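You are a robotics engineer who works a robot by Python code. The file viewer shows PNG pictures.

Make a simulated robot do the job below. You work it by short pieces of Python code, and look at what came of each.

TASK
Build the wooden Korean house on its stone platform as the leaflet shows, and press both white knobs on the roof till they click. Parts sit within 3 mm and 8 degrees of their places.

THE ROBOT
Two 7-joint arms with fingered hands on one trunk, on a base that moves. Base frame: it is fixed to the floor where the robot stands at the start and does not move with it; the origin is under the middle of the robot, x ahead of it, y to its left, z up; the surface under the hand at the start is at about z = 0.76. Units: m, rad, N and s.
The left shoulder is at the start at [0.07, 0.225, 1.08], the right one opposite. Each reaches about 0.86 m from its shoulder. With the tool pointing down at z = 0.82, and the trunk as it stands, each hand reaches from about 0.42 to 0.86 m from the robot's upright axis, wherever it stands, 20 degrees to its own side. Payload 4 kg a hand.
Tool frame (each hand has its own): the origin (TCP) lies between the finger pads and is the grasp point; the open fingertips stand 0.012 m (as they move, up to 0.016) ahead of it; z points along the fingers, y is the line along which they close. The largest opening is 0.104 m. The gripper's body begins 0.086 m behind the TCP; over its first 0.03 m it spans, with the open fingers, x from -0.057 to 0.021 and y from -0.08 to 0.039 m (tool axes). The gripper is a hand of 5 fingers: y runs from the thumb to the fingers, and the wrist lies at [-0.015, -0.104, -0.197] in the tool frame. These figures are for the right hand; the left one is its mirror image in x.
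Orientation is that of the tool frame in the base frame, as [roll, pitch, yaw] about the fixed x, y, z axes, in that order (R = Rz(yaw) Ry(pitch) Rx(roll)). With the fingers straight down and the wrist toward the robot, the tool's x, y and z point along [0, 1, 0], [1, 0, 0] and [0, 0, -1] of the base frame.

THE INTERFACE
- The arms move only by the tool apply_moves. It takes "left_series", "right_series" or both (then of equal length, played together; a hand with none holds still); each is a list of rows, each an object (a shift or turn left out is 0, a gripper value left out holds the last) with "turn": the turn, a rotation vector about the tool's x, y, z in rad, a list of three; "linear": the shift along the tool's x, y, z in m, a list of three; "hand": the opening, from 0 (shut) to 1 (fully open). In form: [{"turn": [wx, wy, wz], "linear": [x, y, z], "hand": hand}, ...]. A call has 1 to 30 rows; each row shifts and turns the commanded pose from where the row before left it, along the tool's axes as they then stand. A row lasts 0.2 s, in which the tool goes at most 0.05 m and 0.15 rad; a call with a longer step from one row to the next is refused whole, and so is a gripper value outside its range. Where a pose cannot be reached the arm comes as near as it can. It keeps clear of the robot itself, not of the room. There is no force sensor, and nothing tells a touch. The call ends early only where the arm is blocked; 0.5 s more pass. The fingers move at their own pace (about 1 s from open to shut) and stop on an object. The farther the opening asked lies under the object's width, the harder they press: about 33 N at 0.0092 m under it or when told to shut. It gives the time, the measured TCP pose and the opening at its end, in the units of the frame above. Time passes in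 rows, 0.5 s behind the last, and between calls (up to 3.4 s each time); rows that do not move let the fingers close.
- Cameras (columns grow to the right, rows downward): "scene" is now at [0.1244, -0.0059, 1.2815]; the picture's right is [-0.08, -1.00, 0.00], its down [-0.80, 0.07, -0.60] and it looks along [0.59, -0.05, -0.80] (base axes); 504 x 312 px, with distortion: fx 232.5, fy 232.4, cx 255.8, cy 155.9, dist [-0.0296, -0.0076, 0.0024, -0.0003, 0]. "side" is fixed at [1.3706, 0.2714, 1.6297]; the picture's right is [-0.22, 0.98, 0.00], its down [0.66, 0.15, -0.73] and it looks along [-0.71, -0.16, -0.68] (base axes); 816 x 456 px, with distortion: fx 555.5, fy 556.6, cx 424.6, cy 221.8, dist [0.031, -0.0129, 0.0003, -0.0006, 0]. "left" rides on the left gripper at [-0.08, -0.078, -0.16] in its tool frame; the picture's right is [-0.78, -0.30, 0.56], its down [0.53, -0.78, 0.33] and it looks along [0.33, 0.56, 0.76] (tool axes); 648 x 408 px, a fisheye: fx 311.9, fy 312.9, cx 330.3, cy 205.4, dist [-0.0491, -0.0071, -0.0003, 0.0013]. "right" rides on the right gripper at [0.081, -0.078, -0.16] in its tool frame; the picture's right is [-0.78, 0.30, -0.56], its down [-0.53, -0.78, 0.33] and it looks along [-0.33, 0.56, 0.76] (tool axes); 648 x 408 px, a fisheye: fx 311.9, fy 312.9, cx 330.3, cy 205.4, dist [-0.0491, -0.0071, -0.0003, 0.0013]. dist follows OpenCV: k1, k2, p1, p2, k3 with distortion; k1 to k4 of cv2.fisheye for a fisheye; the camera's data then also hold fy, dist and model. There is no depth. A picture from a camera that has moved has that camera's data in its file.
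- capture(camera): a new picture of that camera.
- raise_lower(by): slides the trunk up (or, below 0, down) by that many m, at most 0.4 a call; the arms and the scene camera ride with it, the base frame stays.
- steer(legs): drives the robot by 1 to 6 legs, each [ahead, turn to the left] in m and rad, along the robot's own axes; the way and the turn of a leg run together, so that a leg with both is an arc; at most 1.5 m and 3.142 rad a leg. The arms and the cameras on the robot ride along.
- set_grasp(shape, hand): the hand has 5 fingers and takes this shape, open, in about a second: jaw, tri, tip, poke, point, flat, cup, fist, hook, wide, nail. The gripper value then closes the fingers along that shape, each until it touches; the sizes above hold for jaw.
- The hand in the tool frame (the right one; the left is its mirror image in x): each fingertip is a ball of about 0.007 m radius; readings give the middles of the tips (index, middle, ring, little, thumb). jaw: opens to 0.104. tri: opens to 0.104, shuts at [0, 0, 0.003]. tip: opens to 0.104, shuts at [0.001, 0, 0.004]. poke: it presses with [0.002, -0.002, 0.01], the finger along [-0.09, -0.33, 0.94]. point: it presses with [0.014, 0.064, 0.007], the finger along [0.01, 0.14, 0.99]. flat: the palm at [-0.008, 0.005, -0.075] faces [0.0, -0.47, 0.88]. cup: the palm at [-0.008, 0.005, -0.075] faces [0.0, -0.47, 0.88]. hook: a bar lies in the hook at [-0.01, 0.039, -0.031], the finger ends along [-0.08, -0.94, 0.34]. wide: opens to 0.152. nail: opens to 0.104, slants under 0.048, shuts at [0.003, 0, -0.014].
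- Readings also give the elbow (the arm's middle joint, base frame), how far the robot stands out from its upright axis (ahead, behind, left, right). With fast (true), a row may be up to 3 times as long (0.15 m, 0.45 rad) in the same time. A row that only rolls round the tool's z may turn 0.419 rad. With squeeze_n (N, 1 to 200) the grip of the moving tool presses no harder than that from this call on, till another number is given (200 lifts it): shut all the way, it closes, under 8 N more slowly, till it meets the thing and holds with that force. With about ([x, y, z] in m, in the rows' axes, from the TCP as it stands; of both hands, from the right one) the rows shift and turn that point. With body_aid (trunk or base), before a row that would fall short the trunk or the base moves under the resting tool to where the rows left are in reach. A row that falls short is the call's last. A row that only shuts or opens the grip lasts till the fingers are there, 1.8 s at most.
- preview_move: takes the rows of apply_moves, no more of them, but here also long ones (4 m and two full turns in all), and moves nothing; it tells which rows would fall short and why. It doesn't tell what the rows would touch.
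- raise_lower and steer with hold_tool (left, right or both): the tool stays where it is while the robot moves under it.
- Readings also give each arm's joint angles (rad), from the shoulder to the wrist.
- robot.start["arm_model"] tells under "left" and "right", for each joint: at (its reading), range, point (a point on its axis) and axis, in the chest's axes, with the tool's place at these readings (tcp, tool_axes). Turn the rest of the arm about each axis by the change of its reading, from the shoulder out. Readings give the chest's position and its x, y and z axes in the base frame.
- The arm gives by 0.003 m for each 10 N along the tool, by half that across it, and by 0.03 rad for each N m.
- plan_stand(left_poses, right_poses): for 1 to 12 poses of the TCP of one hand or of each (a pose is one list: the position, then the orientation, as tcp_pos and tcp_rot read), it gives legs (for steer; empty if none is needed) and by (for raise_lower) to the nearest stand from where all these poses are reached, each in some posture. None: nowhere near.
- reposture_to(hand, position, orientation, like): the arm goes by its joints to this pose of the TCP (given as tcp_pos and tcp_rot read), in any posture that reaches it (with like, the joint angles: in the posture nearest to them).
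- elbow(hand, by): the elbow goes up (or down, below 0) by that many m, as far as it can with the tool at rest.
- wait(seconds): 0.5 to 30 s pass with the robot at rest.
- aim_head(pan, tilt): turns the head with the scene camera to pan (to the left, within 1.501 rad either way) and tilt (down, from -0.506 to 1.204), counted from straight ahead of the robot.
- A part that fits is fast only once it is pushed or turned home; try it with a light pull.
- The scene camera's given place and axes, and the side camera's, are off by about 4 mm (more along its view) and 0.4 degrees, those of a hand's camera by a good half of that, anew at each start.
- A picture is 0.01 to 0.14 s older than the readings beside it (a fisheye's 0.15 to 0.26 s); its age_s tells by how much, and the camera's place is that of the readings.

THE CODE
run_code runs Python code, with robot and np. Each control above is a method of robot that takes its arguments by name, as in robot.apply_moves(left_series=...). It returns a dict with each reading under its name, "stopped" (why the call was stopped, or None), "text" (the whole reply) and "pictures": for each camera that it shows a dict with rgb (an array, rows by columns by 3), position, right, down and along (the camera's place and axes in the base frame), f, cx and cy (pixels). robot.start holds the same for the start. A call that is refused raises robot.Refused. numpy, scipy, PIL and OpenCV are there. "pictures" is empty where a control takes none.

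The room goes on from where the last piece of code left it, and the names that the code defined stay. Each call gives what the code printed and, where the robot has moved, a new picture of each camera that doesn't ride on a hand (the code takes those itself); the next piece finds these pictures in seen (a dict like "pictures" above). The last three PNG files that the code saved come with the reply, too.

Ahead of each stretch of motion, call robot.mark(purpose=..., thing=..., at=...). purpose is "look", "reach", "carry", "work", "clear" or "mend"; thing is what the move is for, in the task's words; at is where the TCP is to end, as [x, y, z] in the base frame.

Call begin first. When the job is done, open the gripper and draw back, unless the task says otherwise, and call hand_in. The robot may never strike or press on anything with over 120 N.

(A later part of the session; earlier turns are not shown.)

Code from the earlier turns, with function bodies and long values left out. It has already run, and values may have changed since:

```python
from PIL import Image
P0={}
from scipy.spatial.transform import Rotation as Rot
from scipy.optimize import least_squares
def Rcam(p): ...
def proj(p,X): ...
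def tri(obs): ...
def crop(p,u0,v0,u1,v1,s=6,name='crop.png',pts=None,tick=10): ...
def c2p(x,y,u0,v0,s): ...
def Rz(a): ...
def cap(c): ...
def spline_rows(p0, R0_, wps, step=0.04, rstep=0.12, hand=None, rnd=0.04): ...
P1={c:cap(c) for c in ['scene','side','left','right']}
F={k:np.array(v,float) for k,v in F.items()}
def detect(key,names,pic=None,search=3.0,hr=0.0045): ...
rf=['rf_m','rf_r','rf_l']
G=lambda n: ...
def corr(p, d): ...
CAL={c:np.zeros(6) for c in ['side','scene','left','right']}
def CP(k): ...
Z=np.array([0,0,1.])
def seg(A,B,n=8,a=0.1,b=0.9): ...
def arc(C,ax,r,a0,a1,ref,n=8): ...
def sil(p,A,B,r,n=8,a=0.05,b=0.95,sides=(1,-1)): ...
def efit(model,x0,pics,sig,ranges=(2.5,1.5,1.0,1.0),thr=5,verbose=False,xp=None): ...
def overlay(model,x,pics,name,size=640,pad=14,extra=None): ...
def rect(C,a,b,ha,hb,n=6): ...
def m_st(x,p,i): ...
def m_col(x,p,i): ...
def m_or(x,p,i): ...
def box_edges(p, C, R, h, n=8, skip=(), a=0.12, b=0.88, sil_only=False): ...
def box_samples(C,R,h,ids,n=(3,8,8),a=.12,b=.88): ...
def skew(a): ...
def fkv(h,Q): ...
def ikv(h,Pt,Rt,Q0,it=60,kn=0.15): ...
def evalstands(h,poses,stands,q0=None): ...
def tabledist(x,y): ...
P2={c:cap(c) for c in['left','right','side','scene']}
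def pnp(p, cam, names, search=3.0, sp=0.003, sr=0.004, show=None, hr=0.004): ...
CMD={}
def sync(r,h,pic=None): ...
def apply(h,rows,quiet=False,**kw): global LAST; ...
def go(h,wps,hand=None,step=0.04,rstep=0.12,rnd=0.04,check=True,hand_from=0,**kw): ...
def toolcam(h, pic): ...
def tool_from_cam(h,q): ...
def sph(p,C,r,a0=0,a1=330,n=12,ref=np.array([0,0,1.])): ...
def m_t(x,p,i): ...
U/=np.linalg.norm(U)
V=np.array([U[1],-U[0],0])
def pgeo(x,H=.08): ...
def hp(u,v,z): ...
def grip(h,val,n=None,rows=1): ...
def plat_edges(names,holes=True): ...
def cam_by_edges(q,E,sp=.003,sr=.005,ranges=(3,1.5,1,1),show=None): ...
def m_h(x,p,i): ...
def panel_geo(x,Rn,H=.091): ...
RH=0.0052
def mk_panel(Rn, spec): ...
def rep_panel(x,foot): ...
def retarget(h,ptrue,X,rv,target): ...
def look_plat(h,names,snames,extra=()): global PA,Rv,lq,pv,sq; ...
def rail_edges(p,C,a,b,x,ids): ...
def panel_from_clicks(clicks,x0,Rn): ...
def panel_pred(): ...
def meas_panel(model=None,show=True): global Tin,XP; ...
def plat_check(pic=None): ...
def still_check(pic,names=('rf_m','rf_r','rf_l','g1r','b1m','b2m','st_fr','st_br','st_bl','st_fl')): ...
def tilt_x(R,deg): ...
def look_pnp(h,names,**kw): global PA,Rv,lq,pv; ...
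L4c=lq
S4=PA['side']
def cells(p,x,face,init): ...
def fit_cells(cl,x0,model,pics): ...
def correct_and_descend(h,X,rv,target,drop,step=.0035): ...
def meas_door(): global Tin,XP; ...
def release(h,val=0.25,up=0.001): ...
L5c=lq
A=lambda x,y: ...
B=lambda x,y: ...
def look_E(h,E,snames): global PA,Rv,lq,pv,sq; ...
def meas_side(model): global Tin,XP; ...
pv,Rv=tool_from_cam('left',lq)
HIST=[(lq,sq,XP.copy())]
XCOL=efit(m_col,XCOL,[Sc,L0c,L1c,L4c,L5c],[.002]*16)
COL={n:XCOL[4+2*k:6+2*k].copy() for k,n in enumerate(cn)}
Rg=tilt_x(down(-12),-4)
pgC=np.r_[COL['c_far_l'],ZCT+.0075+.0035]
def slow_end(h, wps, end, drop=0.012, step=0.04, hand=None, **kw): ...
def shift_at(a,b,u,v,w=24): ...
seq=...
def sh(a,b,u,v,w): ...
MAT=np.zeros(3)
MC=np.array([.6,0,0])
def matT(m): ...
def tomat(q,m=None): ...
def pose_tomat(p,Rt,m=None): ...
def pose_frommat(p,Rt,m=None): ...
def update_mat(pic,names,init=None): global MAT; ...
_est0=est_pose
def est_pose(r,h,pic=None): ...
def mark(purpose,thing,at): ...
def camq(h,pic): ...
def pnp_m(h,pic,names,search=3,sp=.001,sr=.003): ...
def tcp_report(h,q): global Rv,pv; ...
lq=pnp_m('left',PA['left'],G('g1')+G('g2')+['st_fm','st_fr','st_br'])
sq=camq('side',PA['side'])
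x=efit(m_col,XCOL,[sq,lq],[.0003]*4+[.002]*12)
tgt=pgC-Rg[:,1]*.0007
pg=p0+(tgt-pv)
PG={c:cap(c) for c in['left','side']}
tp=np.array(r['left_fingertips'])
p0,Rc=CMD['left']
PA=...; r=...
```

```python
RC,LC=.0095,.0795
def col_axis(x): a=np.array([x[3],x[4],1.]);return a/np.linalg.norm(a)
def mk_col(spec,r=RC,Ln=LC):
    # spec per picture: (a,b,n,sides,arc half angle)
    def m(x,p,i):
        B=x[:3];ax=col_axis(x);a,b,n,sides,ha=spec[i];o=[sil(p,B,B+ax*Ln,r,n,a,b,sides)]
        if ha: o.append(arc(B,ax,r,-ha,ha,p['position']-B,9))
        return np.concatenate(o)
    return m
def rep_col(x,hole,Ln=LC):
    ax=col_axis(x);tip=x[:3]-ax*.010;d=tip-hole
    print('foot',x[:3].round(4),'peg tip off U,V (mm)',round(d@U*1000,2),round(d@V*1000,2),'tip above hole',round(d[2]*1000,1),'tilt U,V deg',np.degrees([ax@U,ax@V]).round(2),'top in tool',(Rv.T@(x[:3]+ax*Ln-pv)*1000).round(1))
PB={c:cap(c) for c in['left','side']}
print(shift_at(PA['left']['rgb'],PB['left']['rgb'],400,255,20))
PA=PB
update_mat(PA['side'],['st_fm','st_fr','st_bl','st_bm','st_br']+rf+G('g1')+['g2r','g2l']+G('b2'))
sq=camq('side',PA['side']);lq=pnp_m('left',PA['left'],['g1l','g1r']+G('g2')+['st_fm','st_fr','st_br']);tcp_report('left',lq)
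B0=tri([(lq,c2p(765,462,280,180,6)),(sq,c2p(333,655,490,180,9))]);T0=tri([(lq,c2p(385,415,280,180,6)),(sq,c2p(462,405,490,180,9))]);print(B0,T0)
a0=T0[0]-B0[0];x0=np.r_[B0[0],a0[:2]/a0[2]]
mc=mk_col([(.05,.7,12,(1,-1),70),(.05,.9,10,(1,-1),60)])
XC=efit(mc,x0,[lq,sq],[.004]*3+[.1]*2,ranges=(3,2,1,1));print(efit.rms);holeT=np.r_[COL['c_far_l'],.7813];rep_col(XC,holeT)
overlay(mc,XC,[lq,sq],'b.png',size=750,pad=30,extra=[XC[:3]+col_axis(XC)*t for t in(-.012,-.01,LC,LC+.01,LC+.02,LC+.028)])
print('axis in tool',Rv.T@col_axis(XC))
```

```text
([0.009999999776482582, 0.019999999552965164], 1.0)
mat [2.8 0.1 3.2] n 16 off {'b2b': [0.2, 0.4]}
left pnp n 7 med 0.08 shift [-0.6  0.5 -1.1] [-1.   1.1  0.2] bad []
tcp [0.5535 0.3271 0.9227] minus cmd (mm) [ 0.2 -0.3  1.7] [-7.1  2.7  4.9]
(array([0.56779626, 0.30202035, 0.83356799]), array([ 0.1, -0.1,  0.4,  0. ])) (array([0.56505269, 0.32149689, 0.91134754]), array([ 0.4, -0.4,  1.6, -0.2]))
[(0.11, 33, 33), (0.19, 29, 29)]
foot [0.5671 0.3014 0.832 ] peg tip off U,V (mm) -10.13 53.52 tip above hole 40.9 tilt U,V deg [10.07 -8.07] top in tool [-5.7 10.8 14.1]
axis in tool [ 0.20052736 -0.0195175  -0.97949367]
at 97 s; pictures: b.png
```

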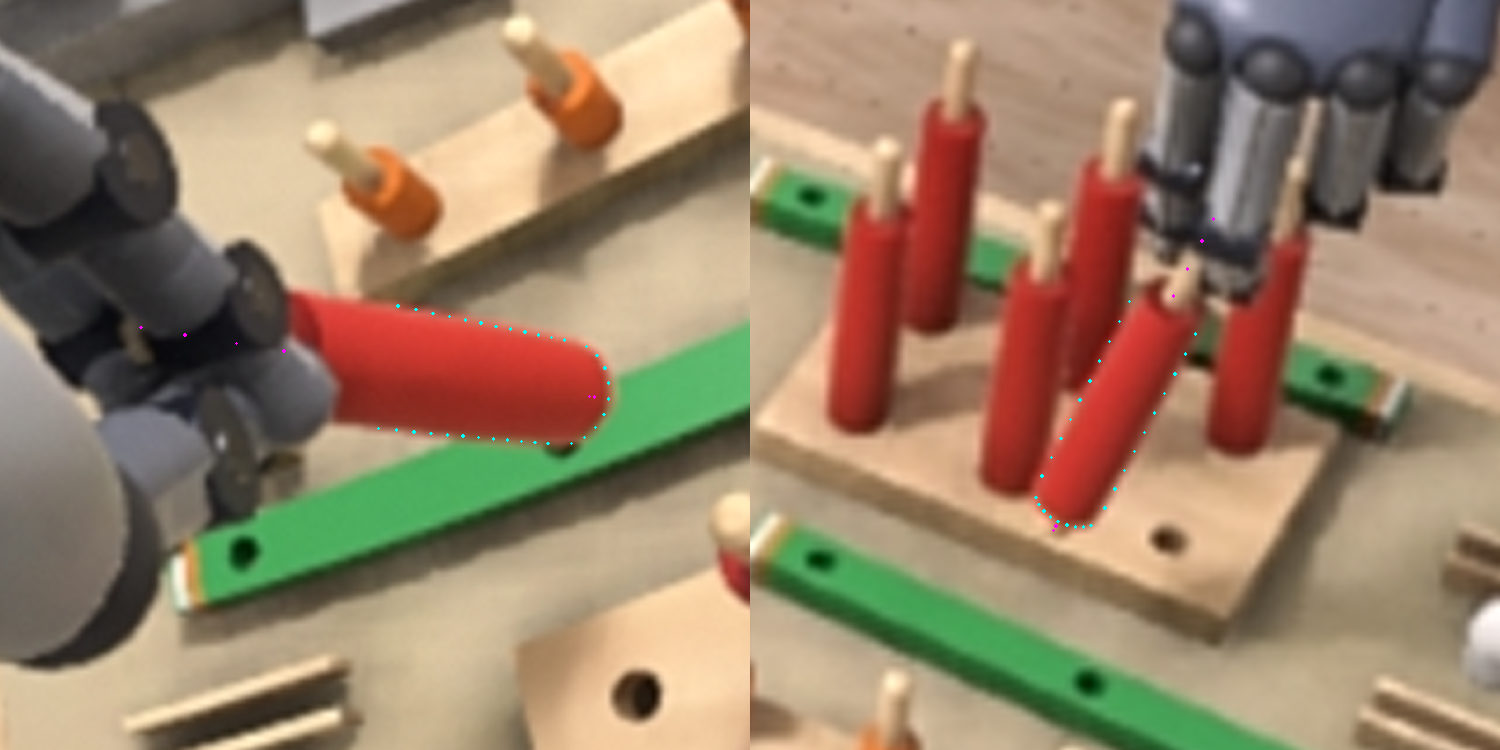

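```python
mark('mend','red post',np.r_[COL['c_far_l'],.875])
def col_rv(x):
    ax=col_axis(x);c=np.cross(Z,ax);s=np.linalg.norm(c);return c/max(s,1e-9)*np.arcsin(s)
def col_hold(x): return (Rv.T@(x[:3]-pv),Rv.T@col_axis(x))
def col_pred(Hd): a=Rv@Hd[1];return np.r_[pv+Rv@Hd[0],a[:2]/a[2]]
HC=col_hold(XC)
p2,R2_=retarget('left',pv,XC[:3],col_rv(XC),holeT+Z*.019)
r=slow_end('left',[],(p2,R2_),drop=.012,step=.012)
def look_tray(names=('g1l','g1m','g1r','g2l','g2m','g2r','st_fm','st_fr','st_br')):
    global PA,lq,sq
    PA={c:cap(c) for c in['left','side']};sq=camq('side',PA['side']);lq=pnp_m('left',PA['left'],list(names));tcp_report('left',lq)
look_tray();print(r['left_fingertips'])
x0=col_pred(HC);rep_col(x0,holeT)
XC=efit(mc,x0,[lq,sq],[.004]*3+[.1]*2,ranges=(4,2,1,1));print(efit.rms);rep_col(XC,holeT)
overlay(mc,XC,[lq,sq],'b.png',size=750,pad=30,extra=[XC[:3]+col_axis(XC)*t for t in(-.012,-.01,LC,LC+.01,LC+.02,LC+.028)]+list(arc(holeT,Z,RH,0,330,U,12)[:,:3]))
```

```text
t 99.2 cmd [0.5152 0.3385 0.8933] dev(mm) [1.5 0.3 3.5] rot(mrad) [-3. -7.  2.] open 0.0000 stopped None q [-0.68, 0.09, 1.06, 2.2, 0.76, -1.18, -0.51]
left pnp n 9 med 0.21 shift [-1.3 -0.7 -0.7] [-0.2  0.8  1. ] bad ['g1l', 'g1r']
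tcp [0.5162 0.3379 0.8963] minus cmd (mm) [ 1.  -0.6  3. ] [-4.6 -4.5  0.6]
[[-0.0083, -0.0023, 0.0031], [0.009, 0.003, 0.0026], [0.0251, -0.0042, -0.0644], [0.0374, -0.0053, -0.0697], [-0.0002, 0.0002, 0.0004]]
foot [0.5264 0.3332 0.8017] peg tip off U,V (mm) 0.65 1.28 tip above hole 10.4 tilt U,V deg [-0.28 -0.25] top in tool [-5.7 10.8 14.1]
[(0.31, 12, 33), (0.17, 20, 29)]
foot [0.5306 0.3259 0.8006] peg tip off U,V (mm) -3.79 9.65 tip above hole 9.4 tilt U,V deg [-0.23 -7.67] top in tool [-9.4  6.5 15.2]
at 100 s; pictures: scene, side, b.png
```

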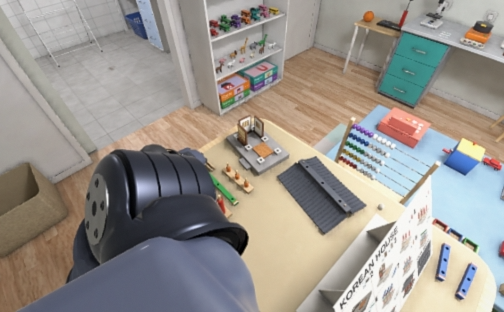

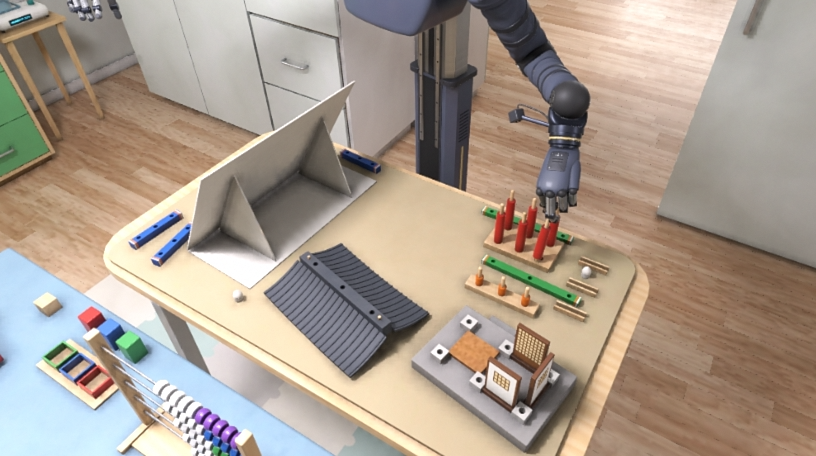

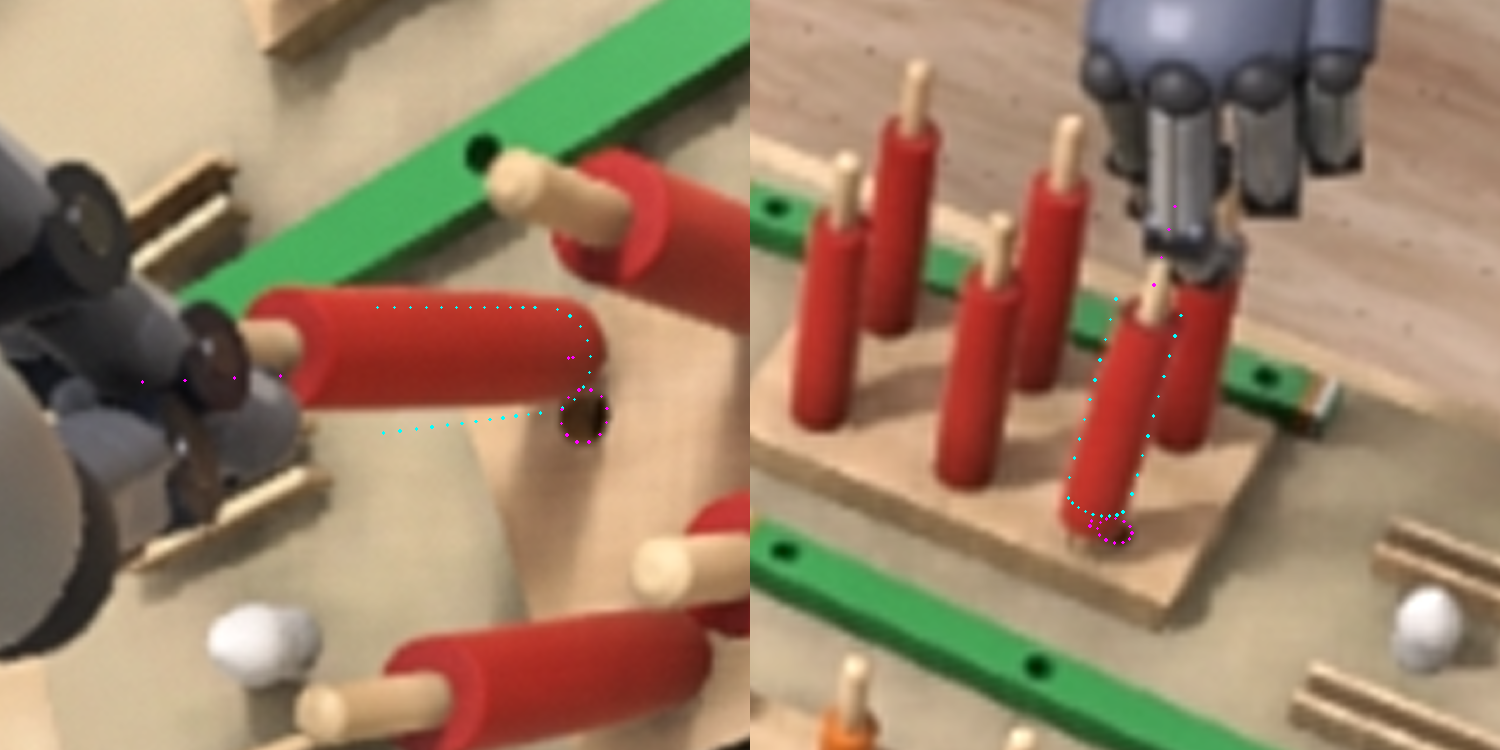

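```python
def ov2px(model,x,p,i,xy,size=750,pad=30,extra=None):
    uv=proj(p,model(x,p,i)[:,:3]);al=np.r_[uv,proj(p,np.array(extra))] if extra is not None else uv
    lo=al.min(0)-pad;hi=al.max(0)+pad;c=(lo+hi)/2;w=(hi-lo).max();return c-w/2+np.array(xy)*w/size
ex_=[XC[:3]+col_axis(XC)*t for t in(-.012,-.01,LC,LC+.01,LC+.02,LC+.028)]+list(arc(holeT,Z,RH,0,330,U,12)[:,:3])
B0=tri([(lq,ov2px(mc,XC,lq,0,(560,348),extra=ex_)),(sq,ov2px(mc,XC,sq,1,(338,513),extra=ex_))]);T0=tri([(lq,ov2px(mc,XC,lq,0,(283,348),extra=ex_)),(sq,ov2px(mc,XC,sq,1,(400,316),extra=ex_))]);print(B0,T0)
a0=T0[0]-B0[0];x0=np.r_[B0[0],a0[:2]/a0[2]]
mc2=mk_col([(.05,.9,14,(1,-1),70),(.05,.6,10,(1,-1),60)])
XC=efit(mc2,x0,[lq,sq],[.004]*3+[.1]*2,ranges=(3,2,1,1));print(efit.rms);rep_col(XC,holeT)
overlay(mc2,XC,[lq,sq],'b.png',size=750,pad=30,extra=[XC[:3]+col_axis(XC)*t for t in(-.012,-.01,LC,LC+.01,LC+.02,LC+.028)]+list(arc(holeT,Z,RH,0,330,U,12)[:,:3]))
crop(lq,290,215,400,305,s=10,name='a.png');crop(sq,525,200,570,270,s=14,name='c.png',tick=5)
```

```text
(array([0.53259595, 0.32399485, 0.79489196]), array([ 0. , -0. ,  0.1, -0. ])) (array([0.52771413, 0.33090448, 0.87353268]), array([ 0. , -0. ,  0.1, -0. ]))
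[(0.22, 37, 37), (0.1, 29, 29)]
foot [0.5328 0.3246 0.7934] peg tip off U,V (mm) -4.46 11.71 tip above hole 2.1 tilt U,V deg [ 2.95 -4.9 ] top in tool [-8.4 13.9 22.4]
at 100 s; pictures: b.png, a.png, c.png
```

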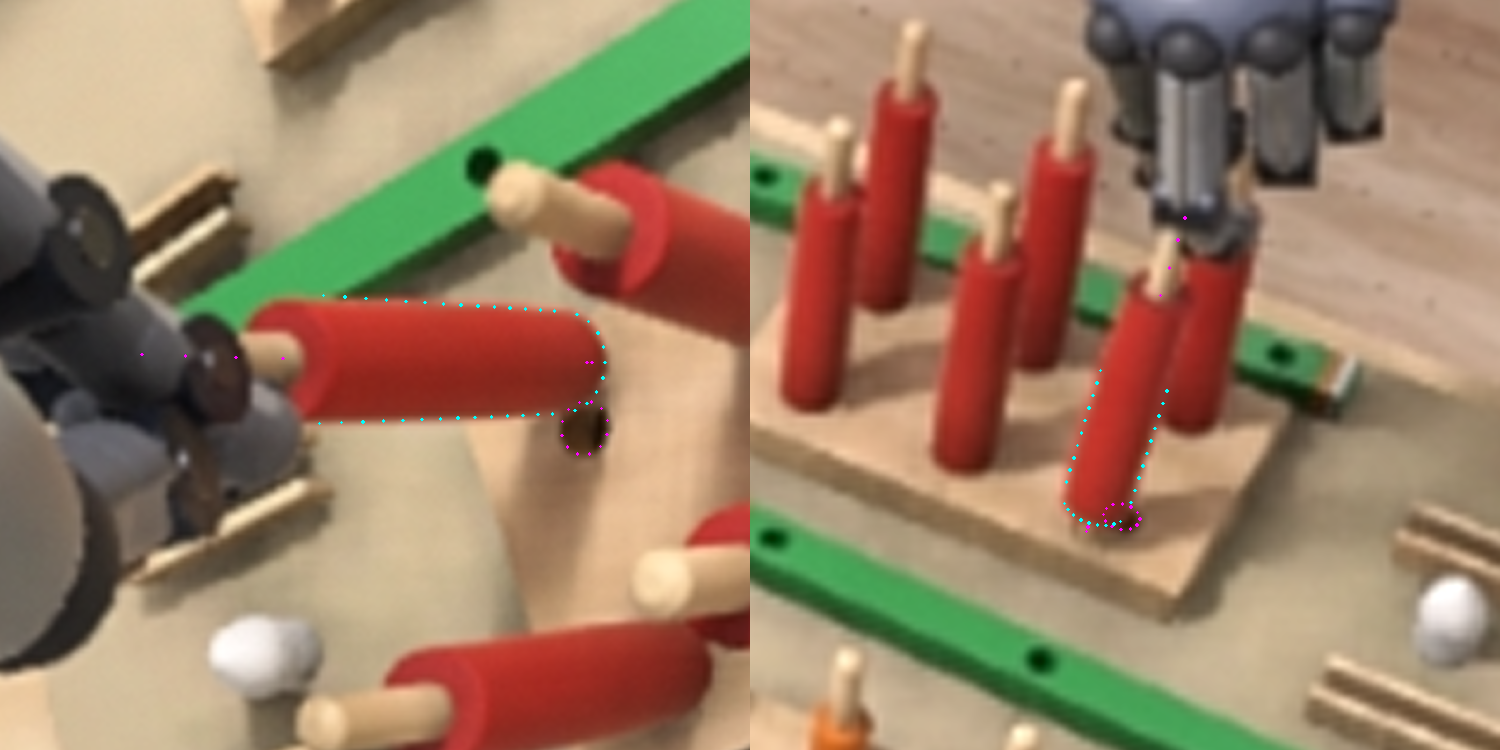

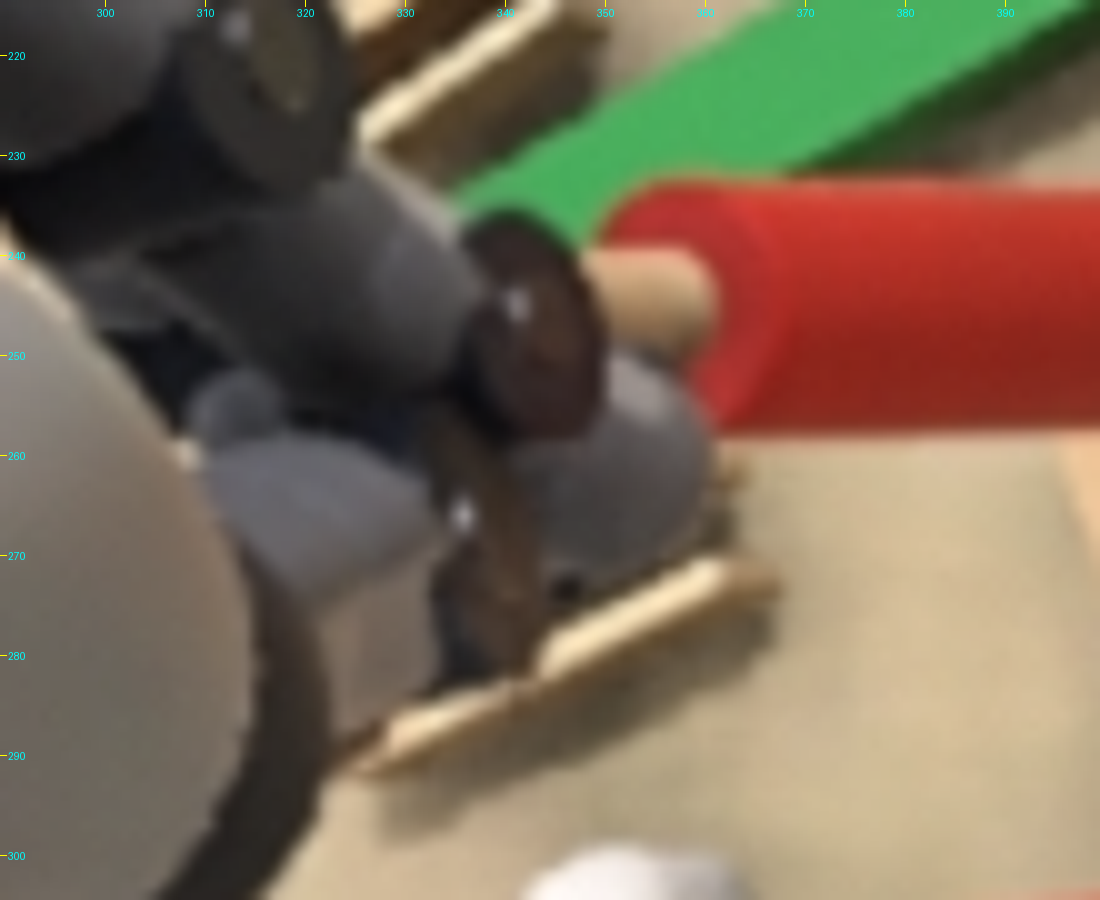

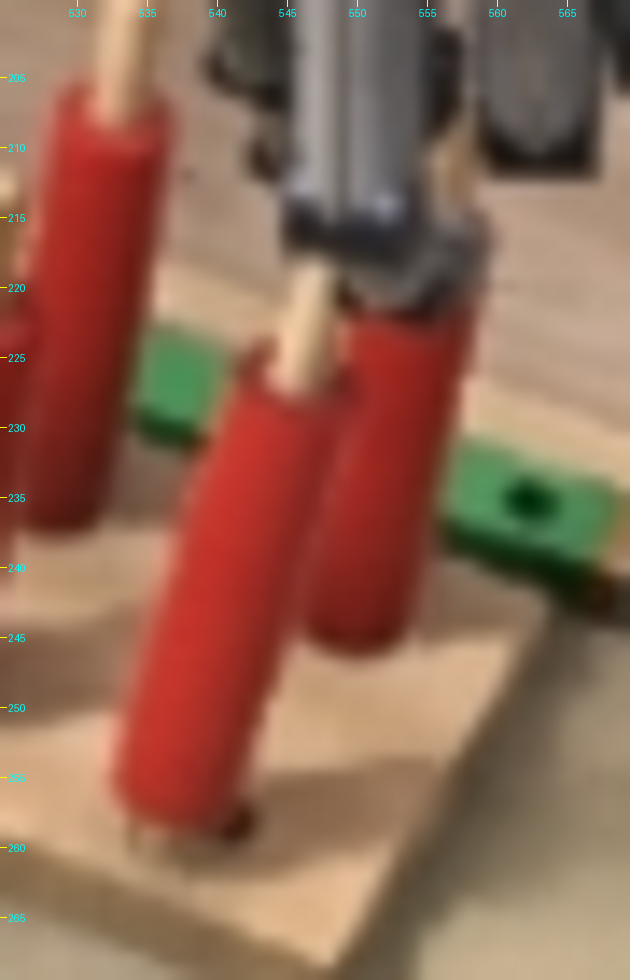

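```python
ax=col_axis(XC)
for t in(0,.01,.02,.028): print(t,(Rv.T@(XC[:3]+ax*(LC+t)-pv)*1000).round(1))
print('axis world',ax.round(3),'tool',(Rv.T@ax).round(3))
ims=[]
for p,n in[(lq,'c_near_l'),(lq,'c_far_m'),(L5c,'c_near_l'),(L5c,'c_far_l'),(L4c,'c_near_l'),(L4c,'c_far_l')]:
    uv=proj(p,np.r_[COL[n],.886]);ims.append(crop(p,uv[0]-14,uv[1]-14,uv[0]+14,uv[1]+14,s=14,name=None,tick=1000))
M=Image.new('RGB',(3*392,2*392))
for i,im in enumerate(ims): M.paste(im,((i%3)*392,(i//3)*392))
M.save('a.png')
pp=cap('scene');uv=proj(camq('scene',pp),XC[:3]);crop(pp,uv[0]-30,uv[1]-45,uv[0]+30,uv[1]+15,s=12,name='b.png')
```

```text
0 [-8.4 13.9 22.4]
0.01 [-5.6 13.1 12.8]
0.02 [-2.9 12.3  3.2]
0.028 [-0.7 11.6 -4.4]
axis world [-0.051  0.086  0.995] tool [ 0.274 -0.083 -0.958]
at 100 s; pictures: a.png, b.png
```

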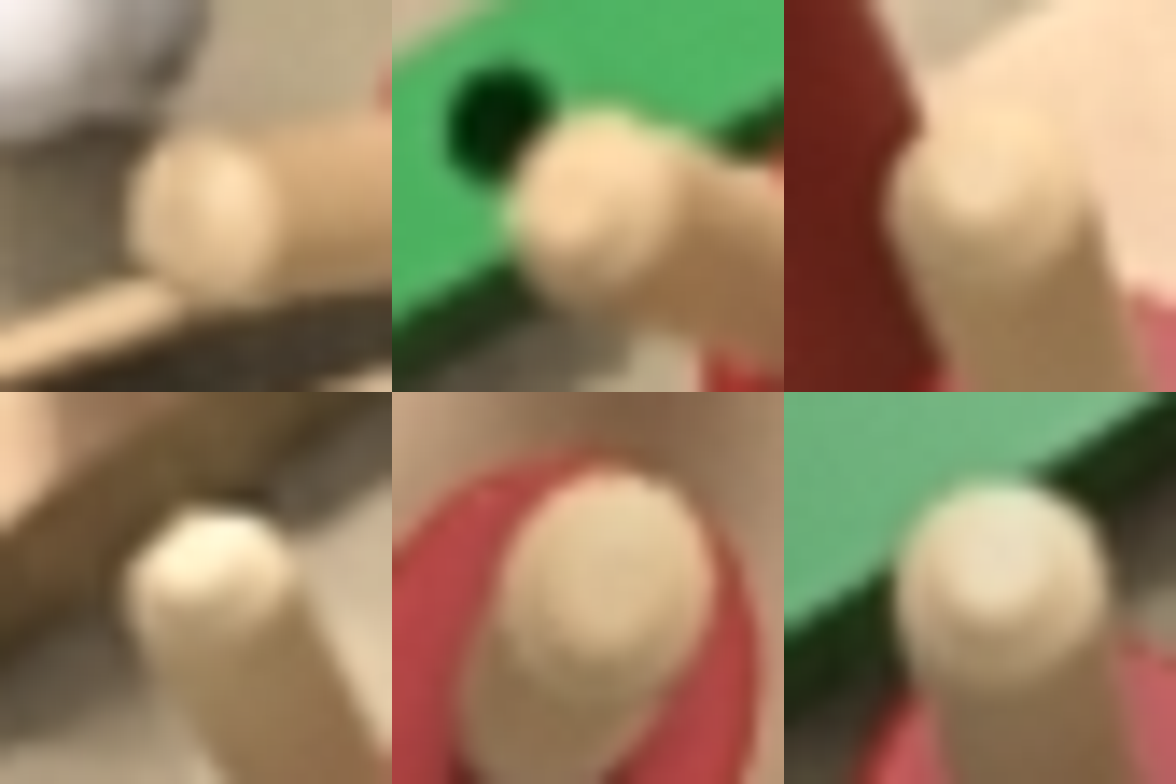

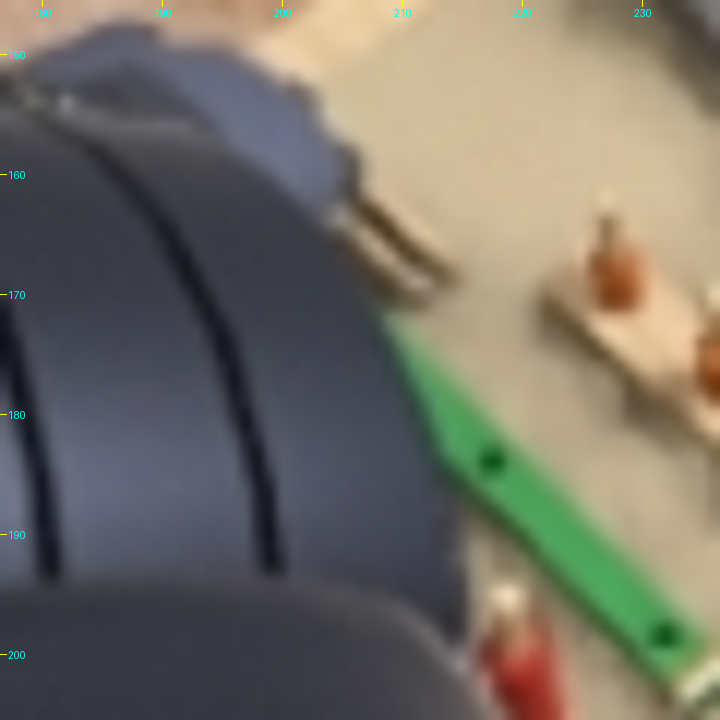

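```python
mark('mend','red post',pv+np.array([.51,-.86,0])*.0085)
d=-ax*[1,1,0];d/=np.linalg.norm(d)
p0,Rc=CMD['left'];p1=p0+d*.004;p2=p0+d*.0085
r=apply('left',spline_rows(p0,Rc,[(p1,Rc)],step=.001,rnd=0)+spline_rows(p1,Rc,[(p2,Rc)],step=.0004,rnd=0))
look_tray(('g1m','g2l','g2m','g2r','st_fm','st_fr','st_br'));print(r['left_fingertips'])
def fit_col(model,x0s,pics):
    best=None
    for x0 in x0s:
        x=efit(model,x0,pics,[.004]*3+[.1]*2,ranges=(3,2,1,1));sc_=sum((m[0] if m[0] is not None else 1)+1-m[1]/m[2] for m in efit.rms)
        if best is None or sc_<best[0]: best=(sc_,x,efit.rms)
    print(best[2]);return best[1]
tipc=XC[:3]-ax*.012
XC2=fit_col(mc2,[np.r_[tipc+(Z+ax*[1,1,0]*k)*.012,ax[:2]*k] for k in(0,.3,.6)],[lq,sq]);rep_col(XC2,holeT)
overlay(mc2,XC2,[lq,sq],'b.png',size=750,pad=30,extra=[XC2[:3]+col_axis(XC2)*t for t in(-.012,LC,LC+.028)])
```

```text
t 103.2 cmd [0.5196 0.3312 0.8933] dev(mm) [1. 0. 3.] rot(mrad) [-4. -6.  2.] open 0.0000 stopped None q [-0.69, 0.11, 1.03, 2.21, 0.73, -1.18, -0.46]
left pnp n 7 med 0.08 shift [-0.9 -1.2  0.2] [2.5 2.5 0.3] bad []
tcp [0.5205 0.3299 0.8963] minus cmd (mm) [ 1.  -1.2  3. ] [-6.5 -4.3  0.8]
[[-0.0069, -0.0009, 0.0029], [0.0078, 0.0024, 0.0025], [0.0248, -0.0047, -0.0644], [0.0368, -0.0056, -0.0695], [0.0, 0.0022, 0.001]]
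[(0.23, 34, 37), (0.11, 29, 29)]
foot [0.5337 0.3237 0.7931] peg tip off U,V (mm) -4.33 12.07 tip above hole 1.8 tilt U,V deg [-0.22  0.42] top in tool [-8.4 15.  22.2]
at 104 s; pictures: scene, side, b.png
```

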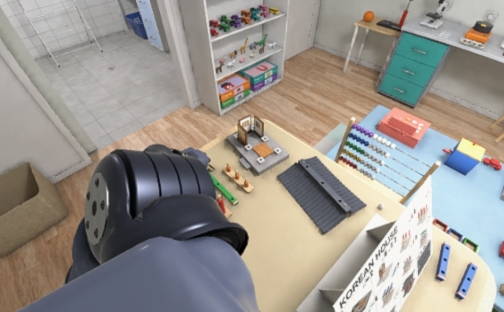

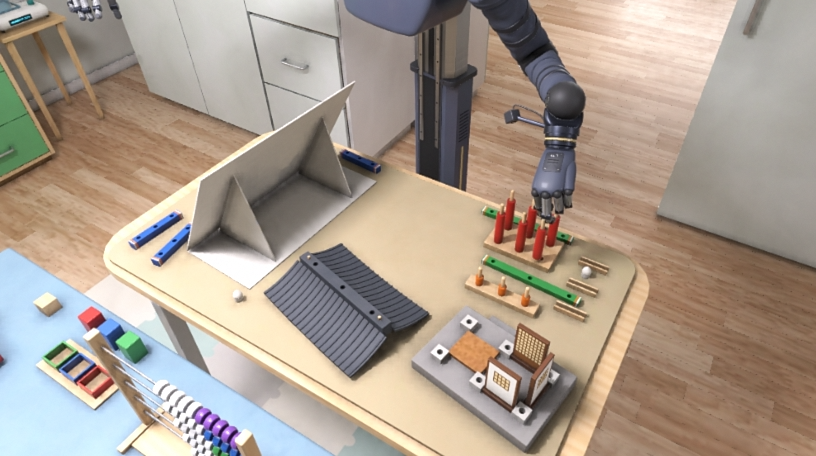

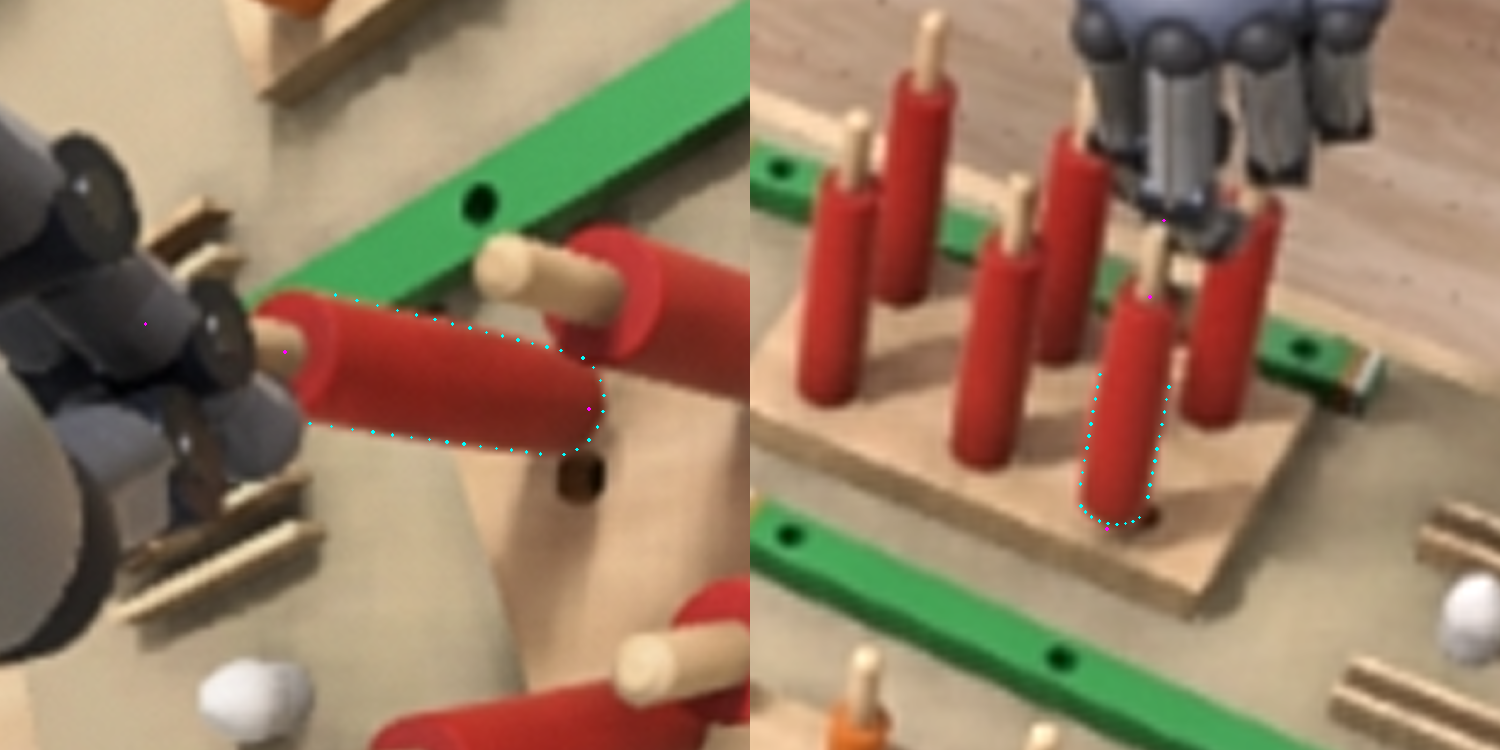

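```python
import inspect
PA={c:cap(c) for c in['left','side','scene']}
Image.fromarray(PA['left']['rgb']).resize((1296,816),Image.BICUBIC).save('l.png')
Image.fromarray(PA['side']['rgb']).resize((1632,912),Image.BICUBIC).save('s.png')
Image.fromarray(PA['scene']['rgb']).resize((1512,936),Image.BICUBIC).save('sc.png')
```

```text
at 107 s; pictures: l.png, s.png, sc.png
```

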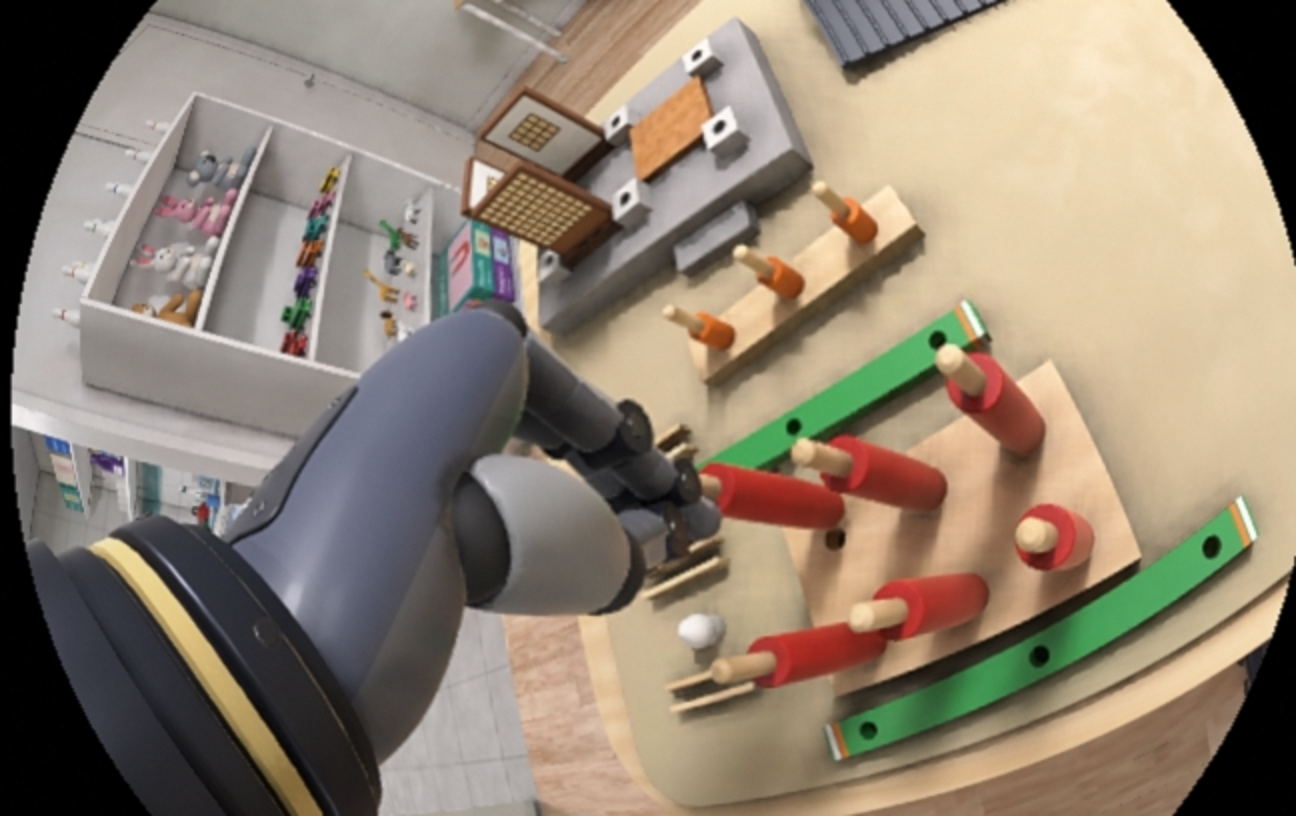

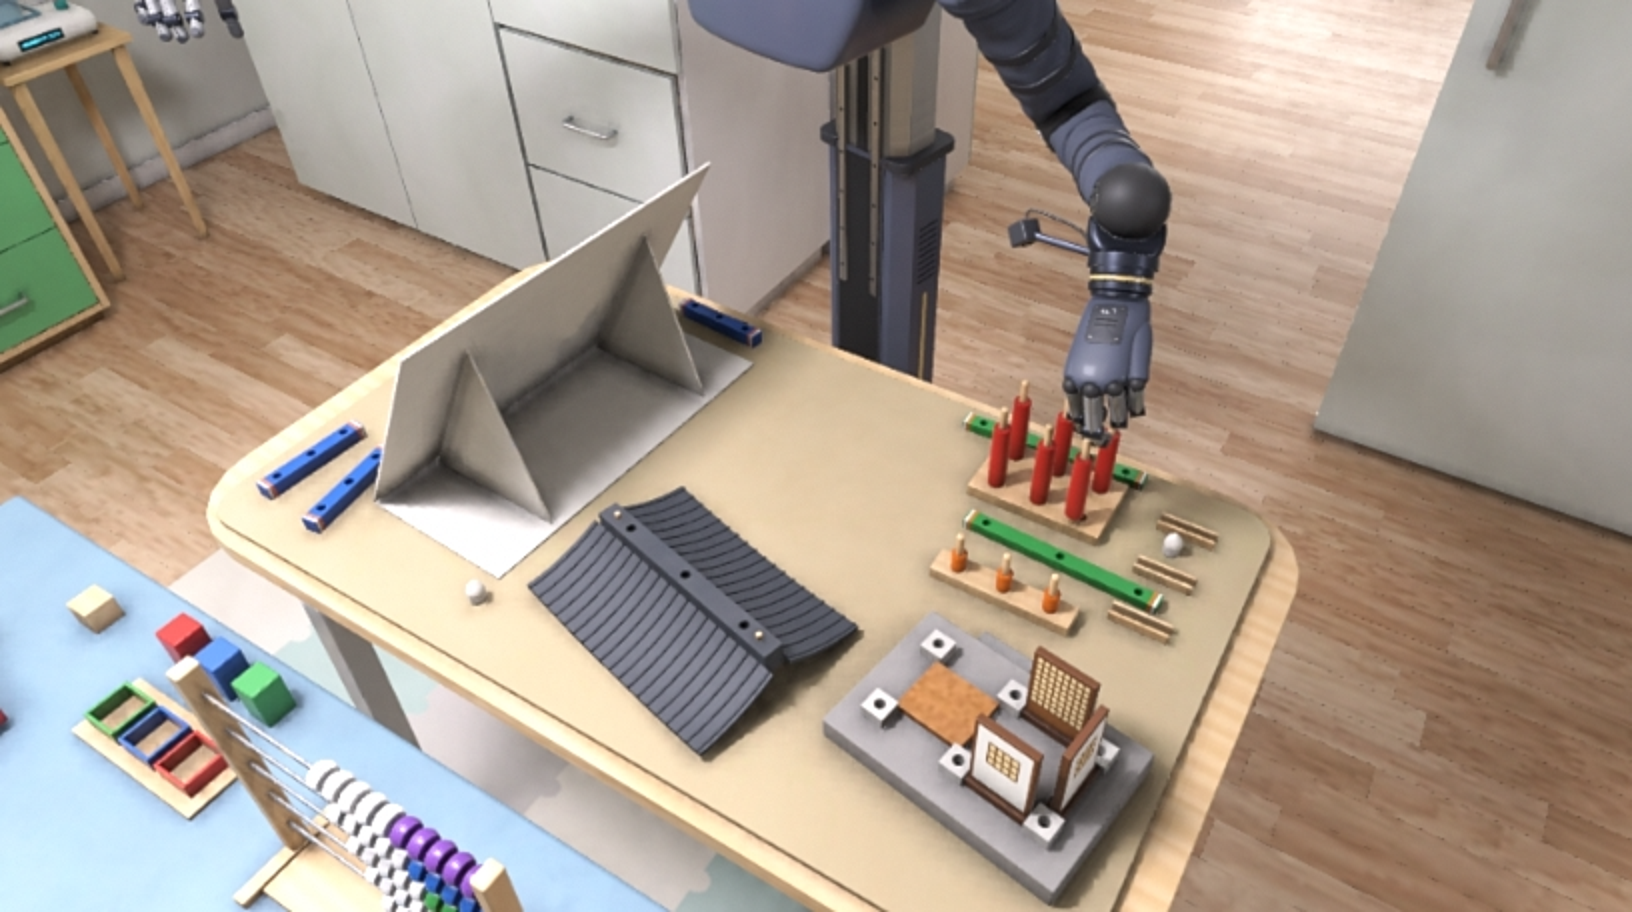

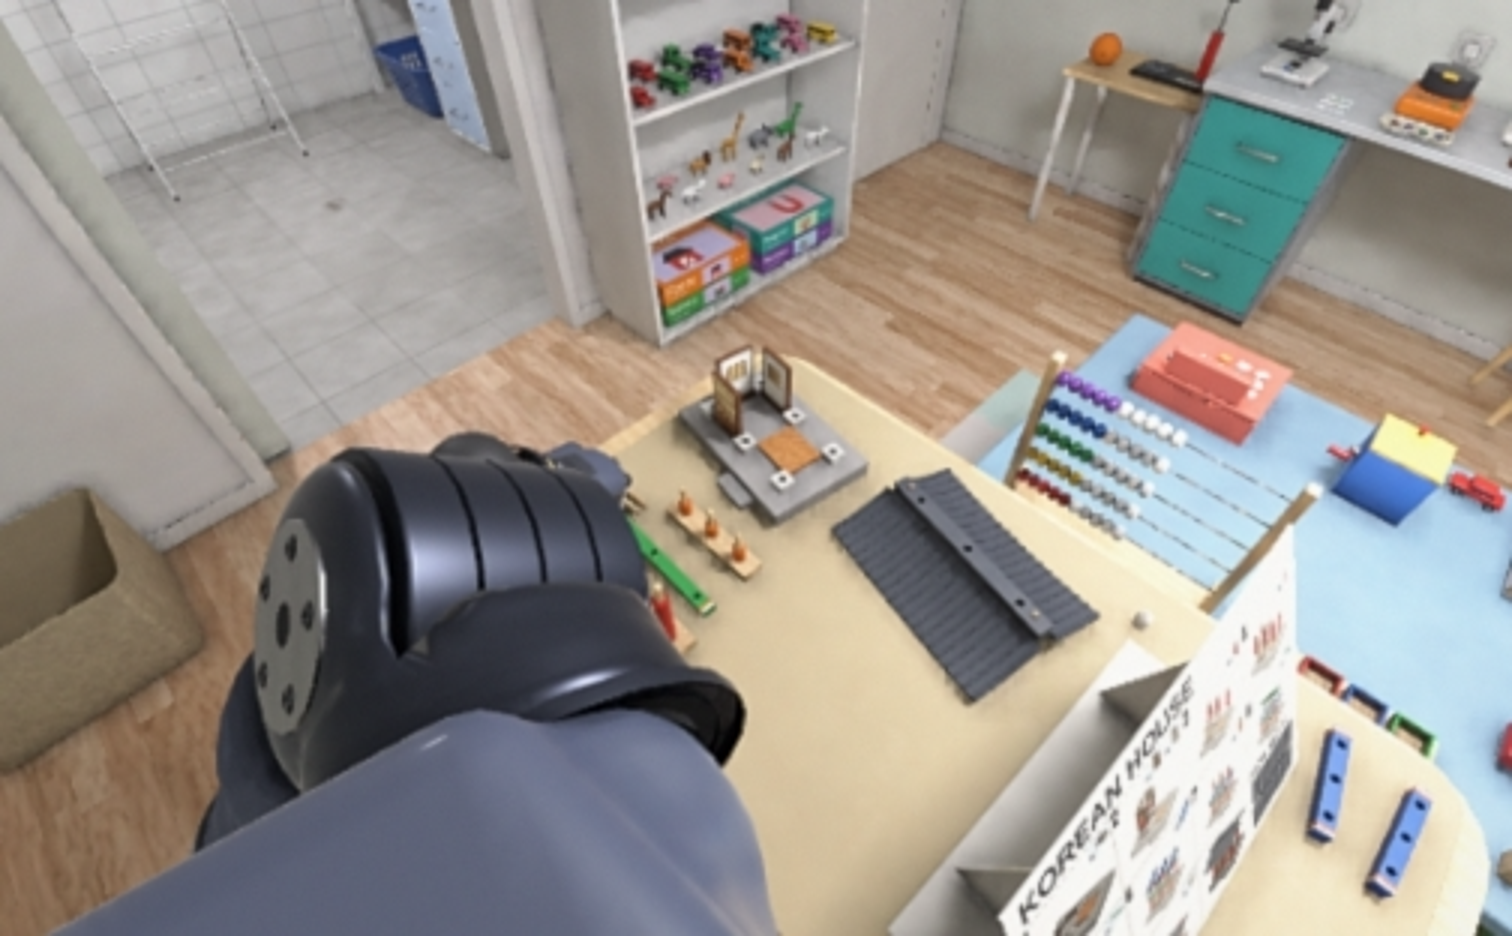

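```python
print(CMD['left'][0], Rot.from_matrix(CMD['left'][1]).as_euler('xyz',degrees=True))
print(CMD['left'][1].round(3))
look_tray()
print(XC2, RC, LC)
import dis
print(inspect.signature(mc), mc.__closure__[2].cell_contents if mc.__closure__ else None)
for c in mc2.__closure__: print(c.cell_contents)
x=fit_col(mc2,[XC2],[lq,sq]); print(x.round(4), np.degrees(x[3:]).round(2))
overlay(mc2,x,[lq,sq],'o.png',size=700,pad=25)
print(LAST['left_fingertips'], LAST['left_opening'])
PB=dict(PA)
```

```text
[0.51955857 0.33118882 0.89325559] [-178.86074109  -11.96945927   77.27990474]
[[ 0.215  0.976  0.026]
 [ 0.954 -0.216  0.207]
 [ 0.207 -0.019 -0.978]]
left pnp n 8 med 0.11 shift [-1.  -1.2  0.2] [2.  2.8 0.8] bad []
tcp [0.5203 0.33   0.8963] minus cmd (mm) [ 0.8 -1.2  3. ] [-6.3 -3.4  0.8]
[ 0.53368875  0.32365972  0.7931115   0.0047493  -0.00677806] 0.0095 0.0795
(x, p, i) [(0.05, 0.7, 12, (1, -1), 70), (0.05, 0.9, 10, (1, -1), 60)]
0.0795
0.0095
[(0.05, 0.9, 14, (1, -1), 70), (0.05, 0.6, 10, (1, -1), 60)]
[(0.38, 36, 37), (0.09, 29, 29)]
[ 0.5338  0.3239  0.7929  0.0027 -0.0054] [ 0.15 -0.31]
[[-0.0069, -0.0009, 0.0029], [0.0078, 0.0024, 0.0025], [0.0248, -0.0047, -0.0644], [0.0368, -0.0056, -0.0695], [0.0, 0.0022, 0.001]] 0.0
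at 107 s; pictures: o.png
```

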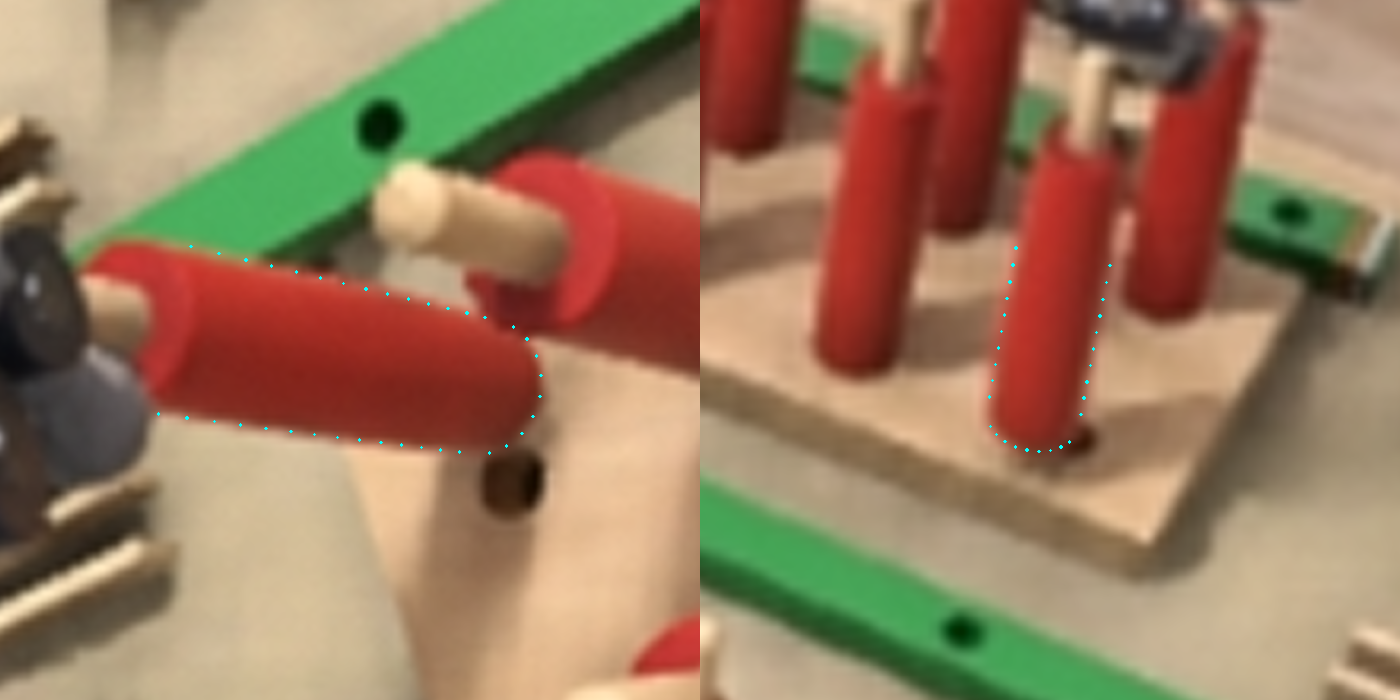

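```python
p,R=CMD['left'];d=np.array([-.62,.78,.15]);d/=np.linalg.norm(d)
p1=p+d*.004
mark('mend','red post standing beside its tray hole',p1)
apply('left',spline_rows(p,R,[(p1,R)],step=.001,rnd=0))
look_tray()
x=fit_col(mc2,[x],[lq,sq]); print(x.round(4), np.degrees(x[3:]).round(2))
overlay(mc2,x,[lq,sq],'o.png',size=700,pad=25)
print(LAST['left_fingertips'], LAST['left_opening'])
```

```text
t 108.4 cmd [0.5171 0.3343 0.8939] dev(mm) [ 0.8 -0.3  2.8] rot(mrad) [-4. -6.  2.] open 0.0000 stopped None q [-0.7, 0.1, 1.04, 2.21, 0.74, -1.17, -0.47]
left pnp n 8 med 0.19 shift [-0.8 -0.2  0.3] [ 1.8 -0.6  0.4] bad []
tcp [0.5173 0.333  0.8965] minus cmd (mm) [ 0.2 -1.3  2.7] [-4.8 -4.8  0.4]
[(0.21, 34, 37), (0.09, 29, 29)]
[ 0.534   0.324   0.7931  0.0082 -0.0029] [ 0.47 -0.16]
[[-0.008, 0.0002, 0.0029], [0.0081, 0.001, 0.0037], [0.0249, -0.0057, -0.0626], [0.0368, -0.0056, -0.0695], [0.0006, 0.0033, 0.0004]] 0.0
at 110 s; pictures: scene, side, o.png
```

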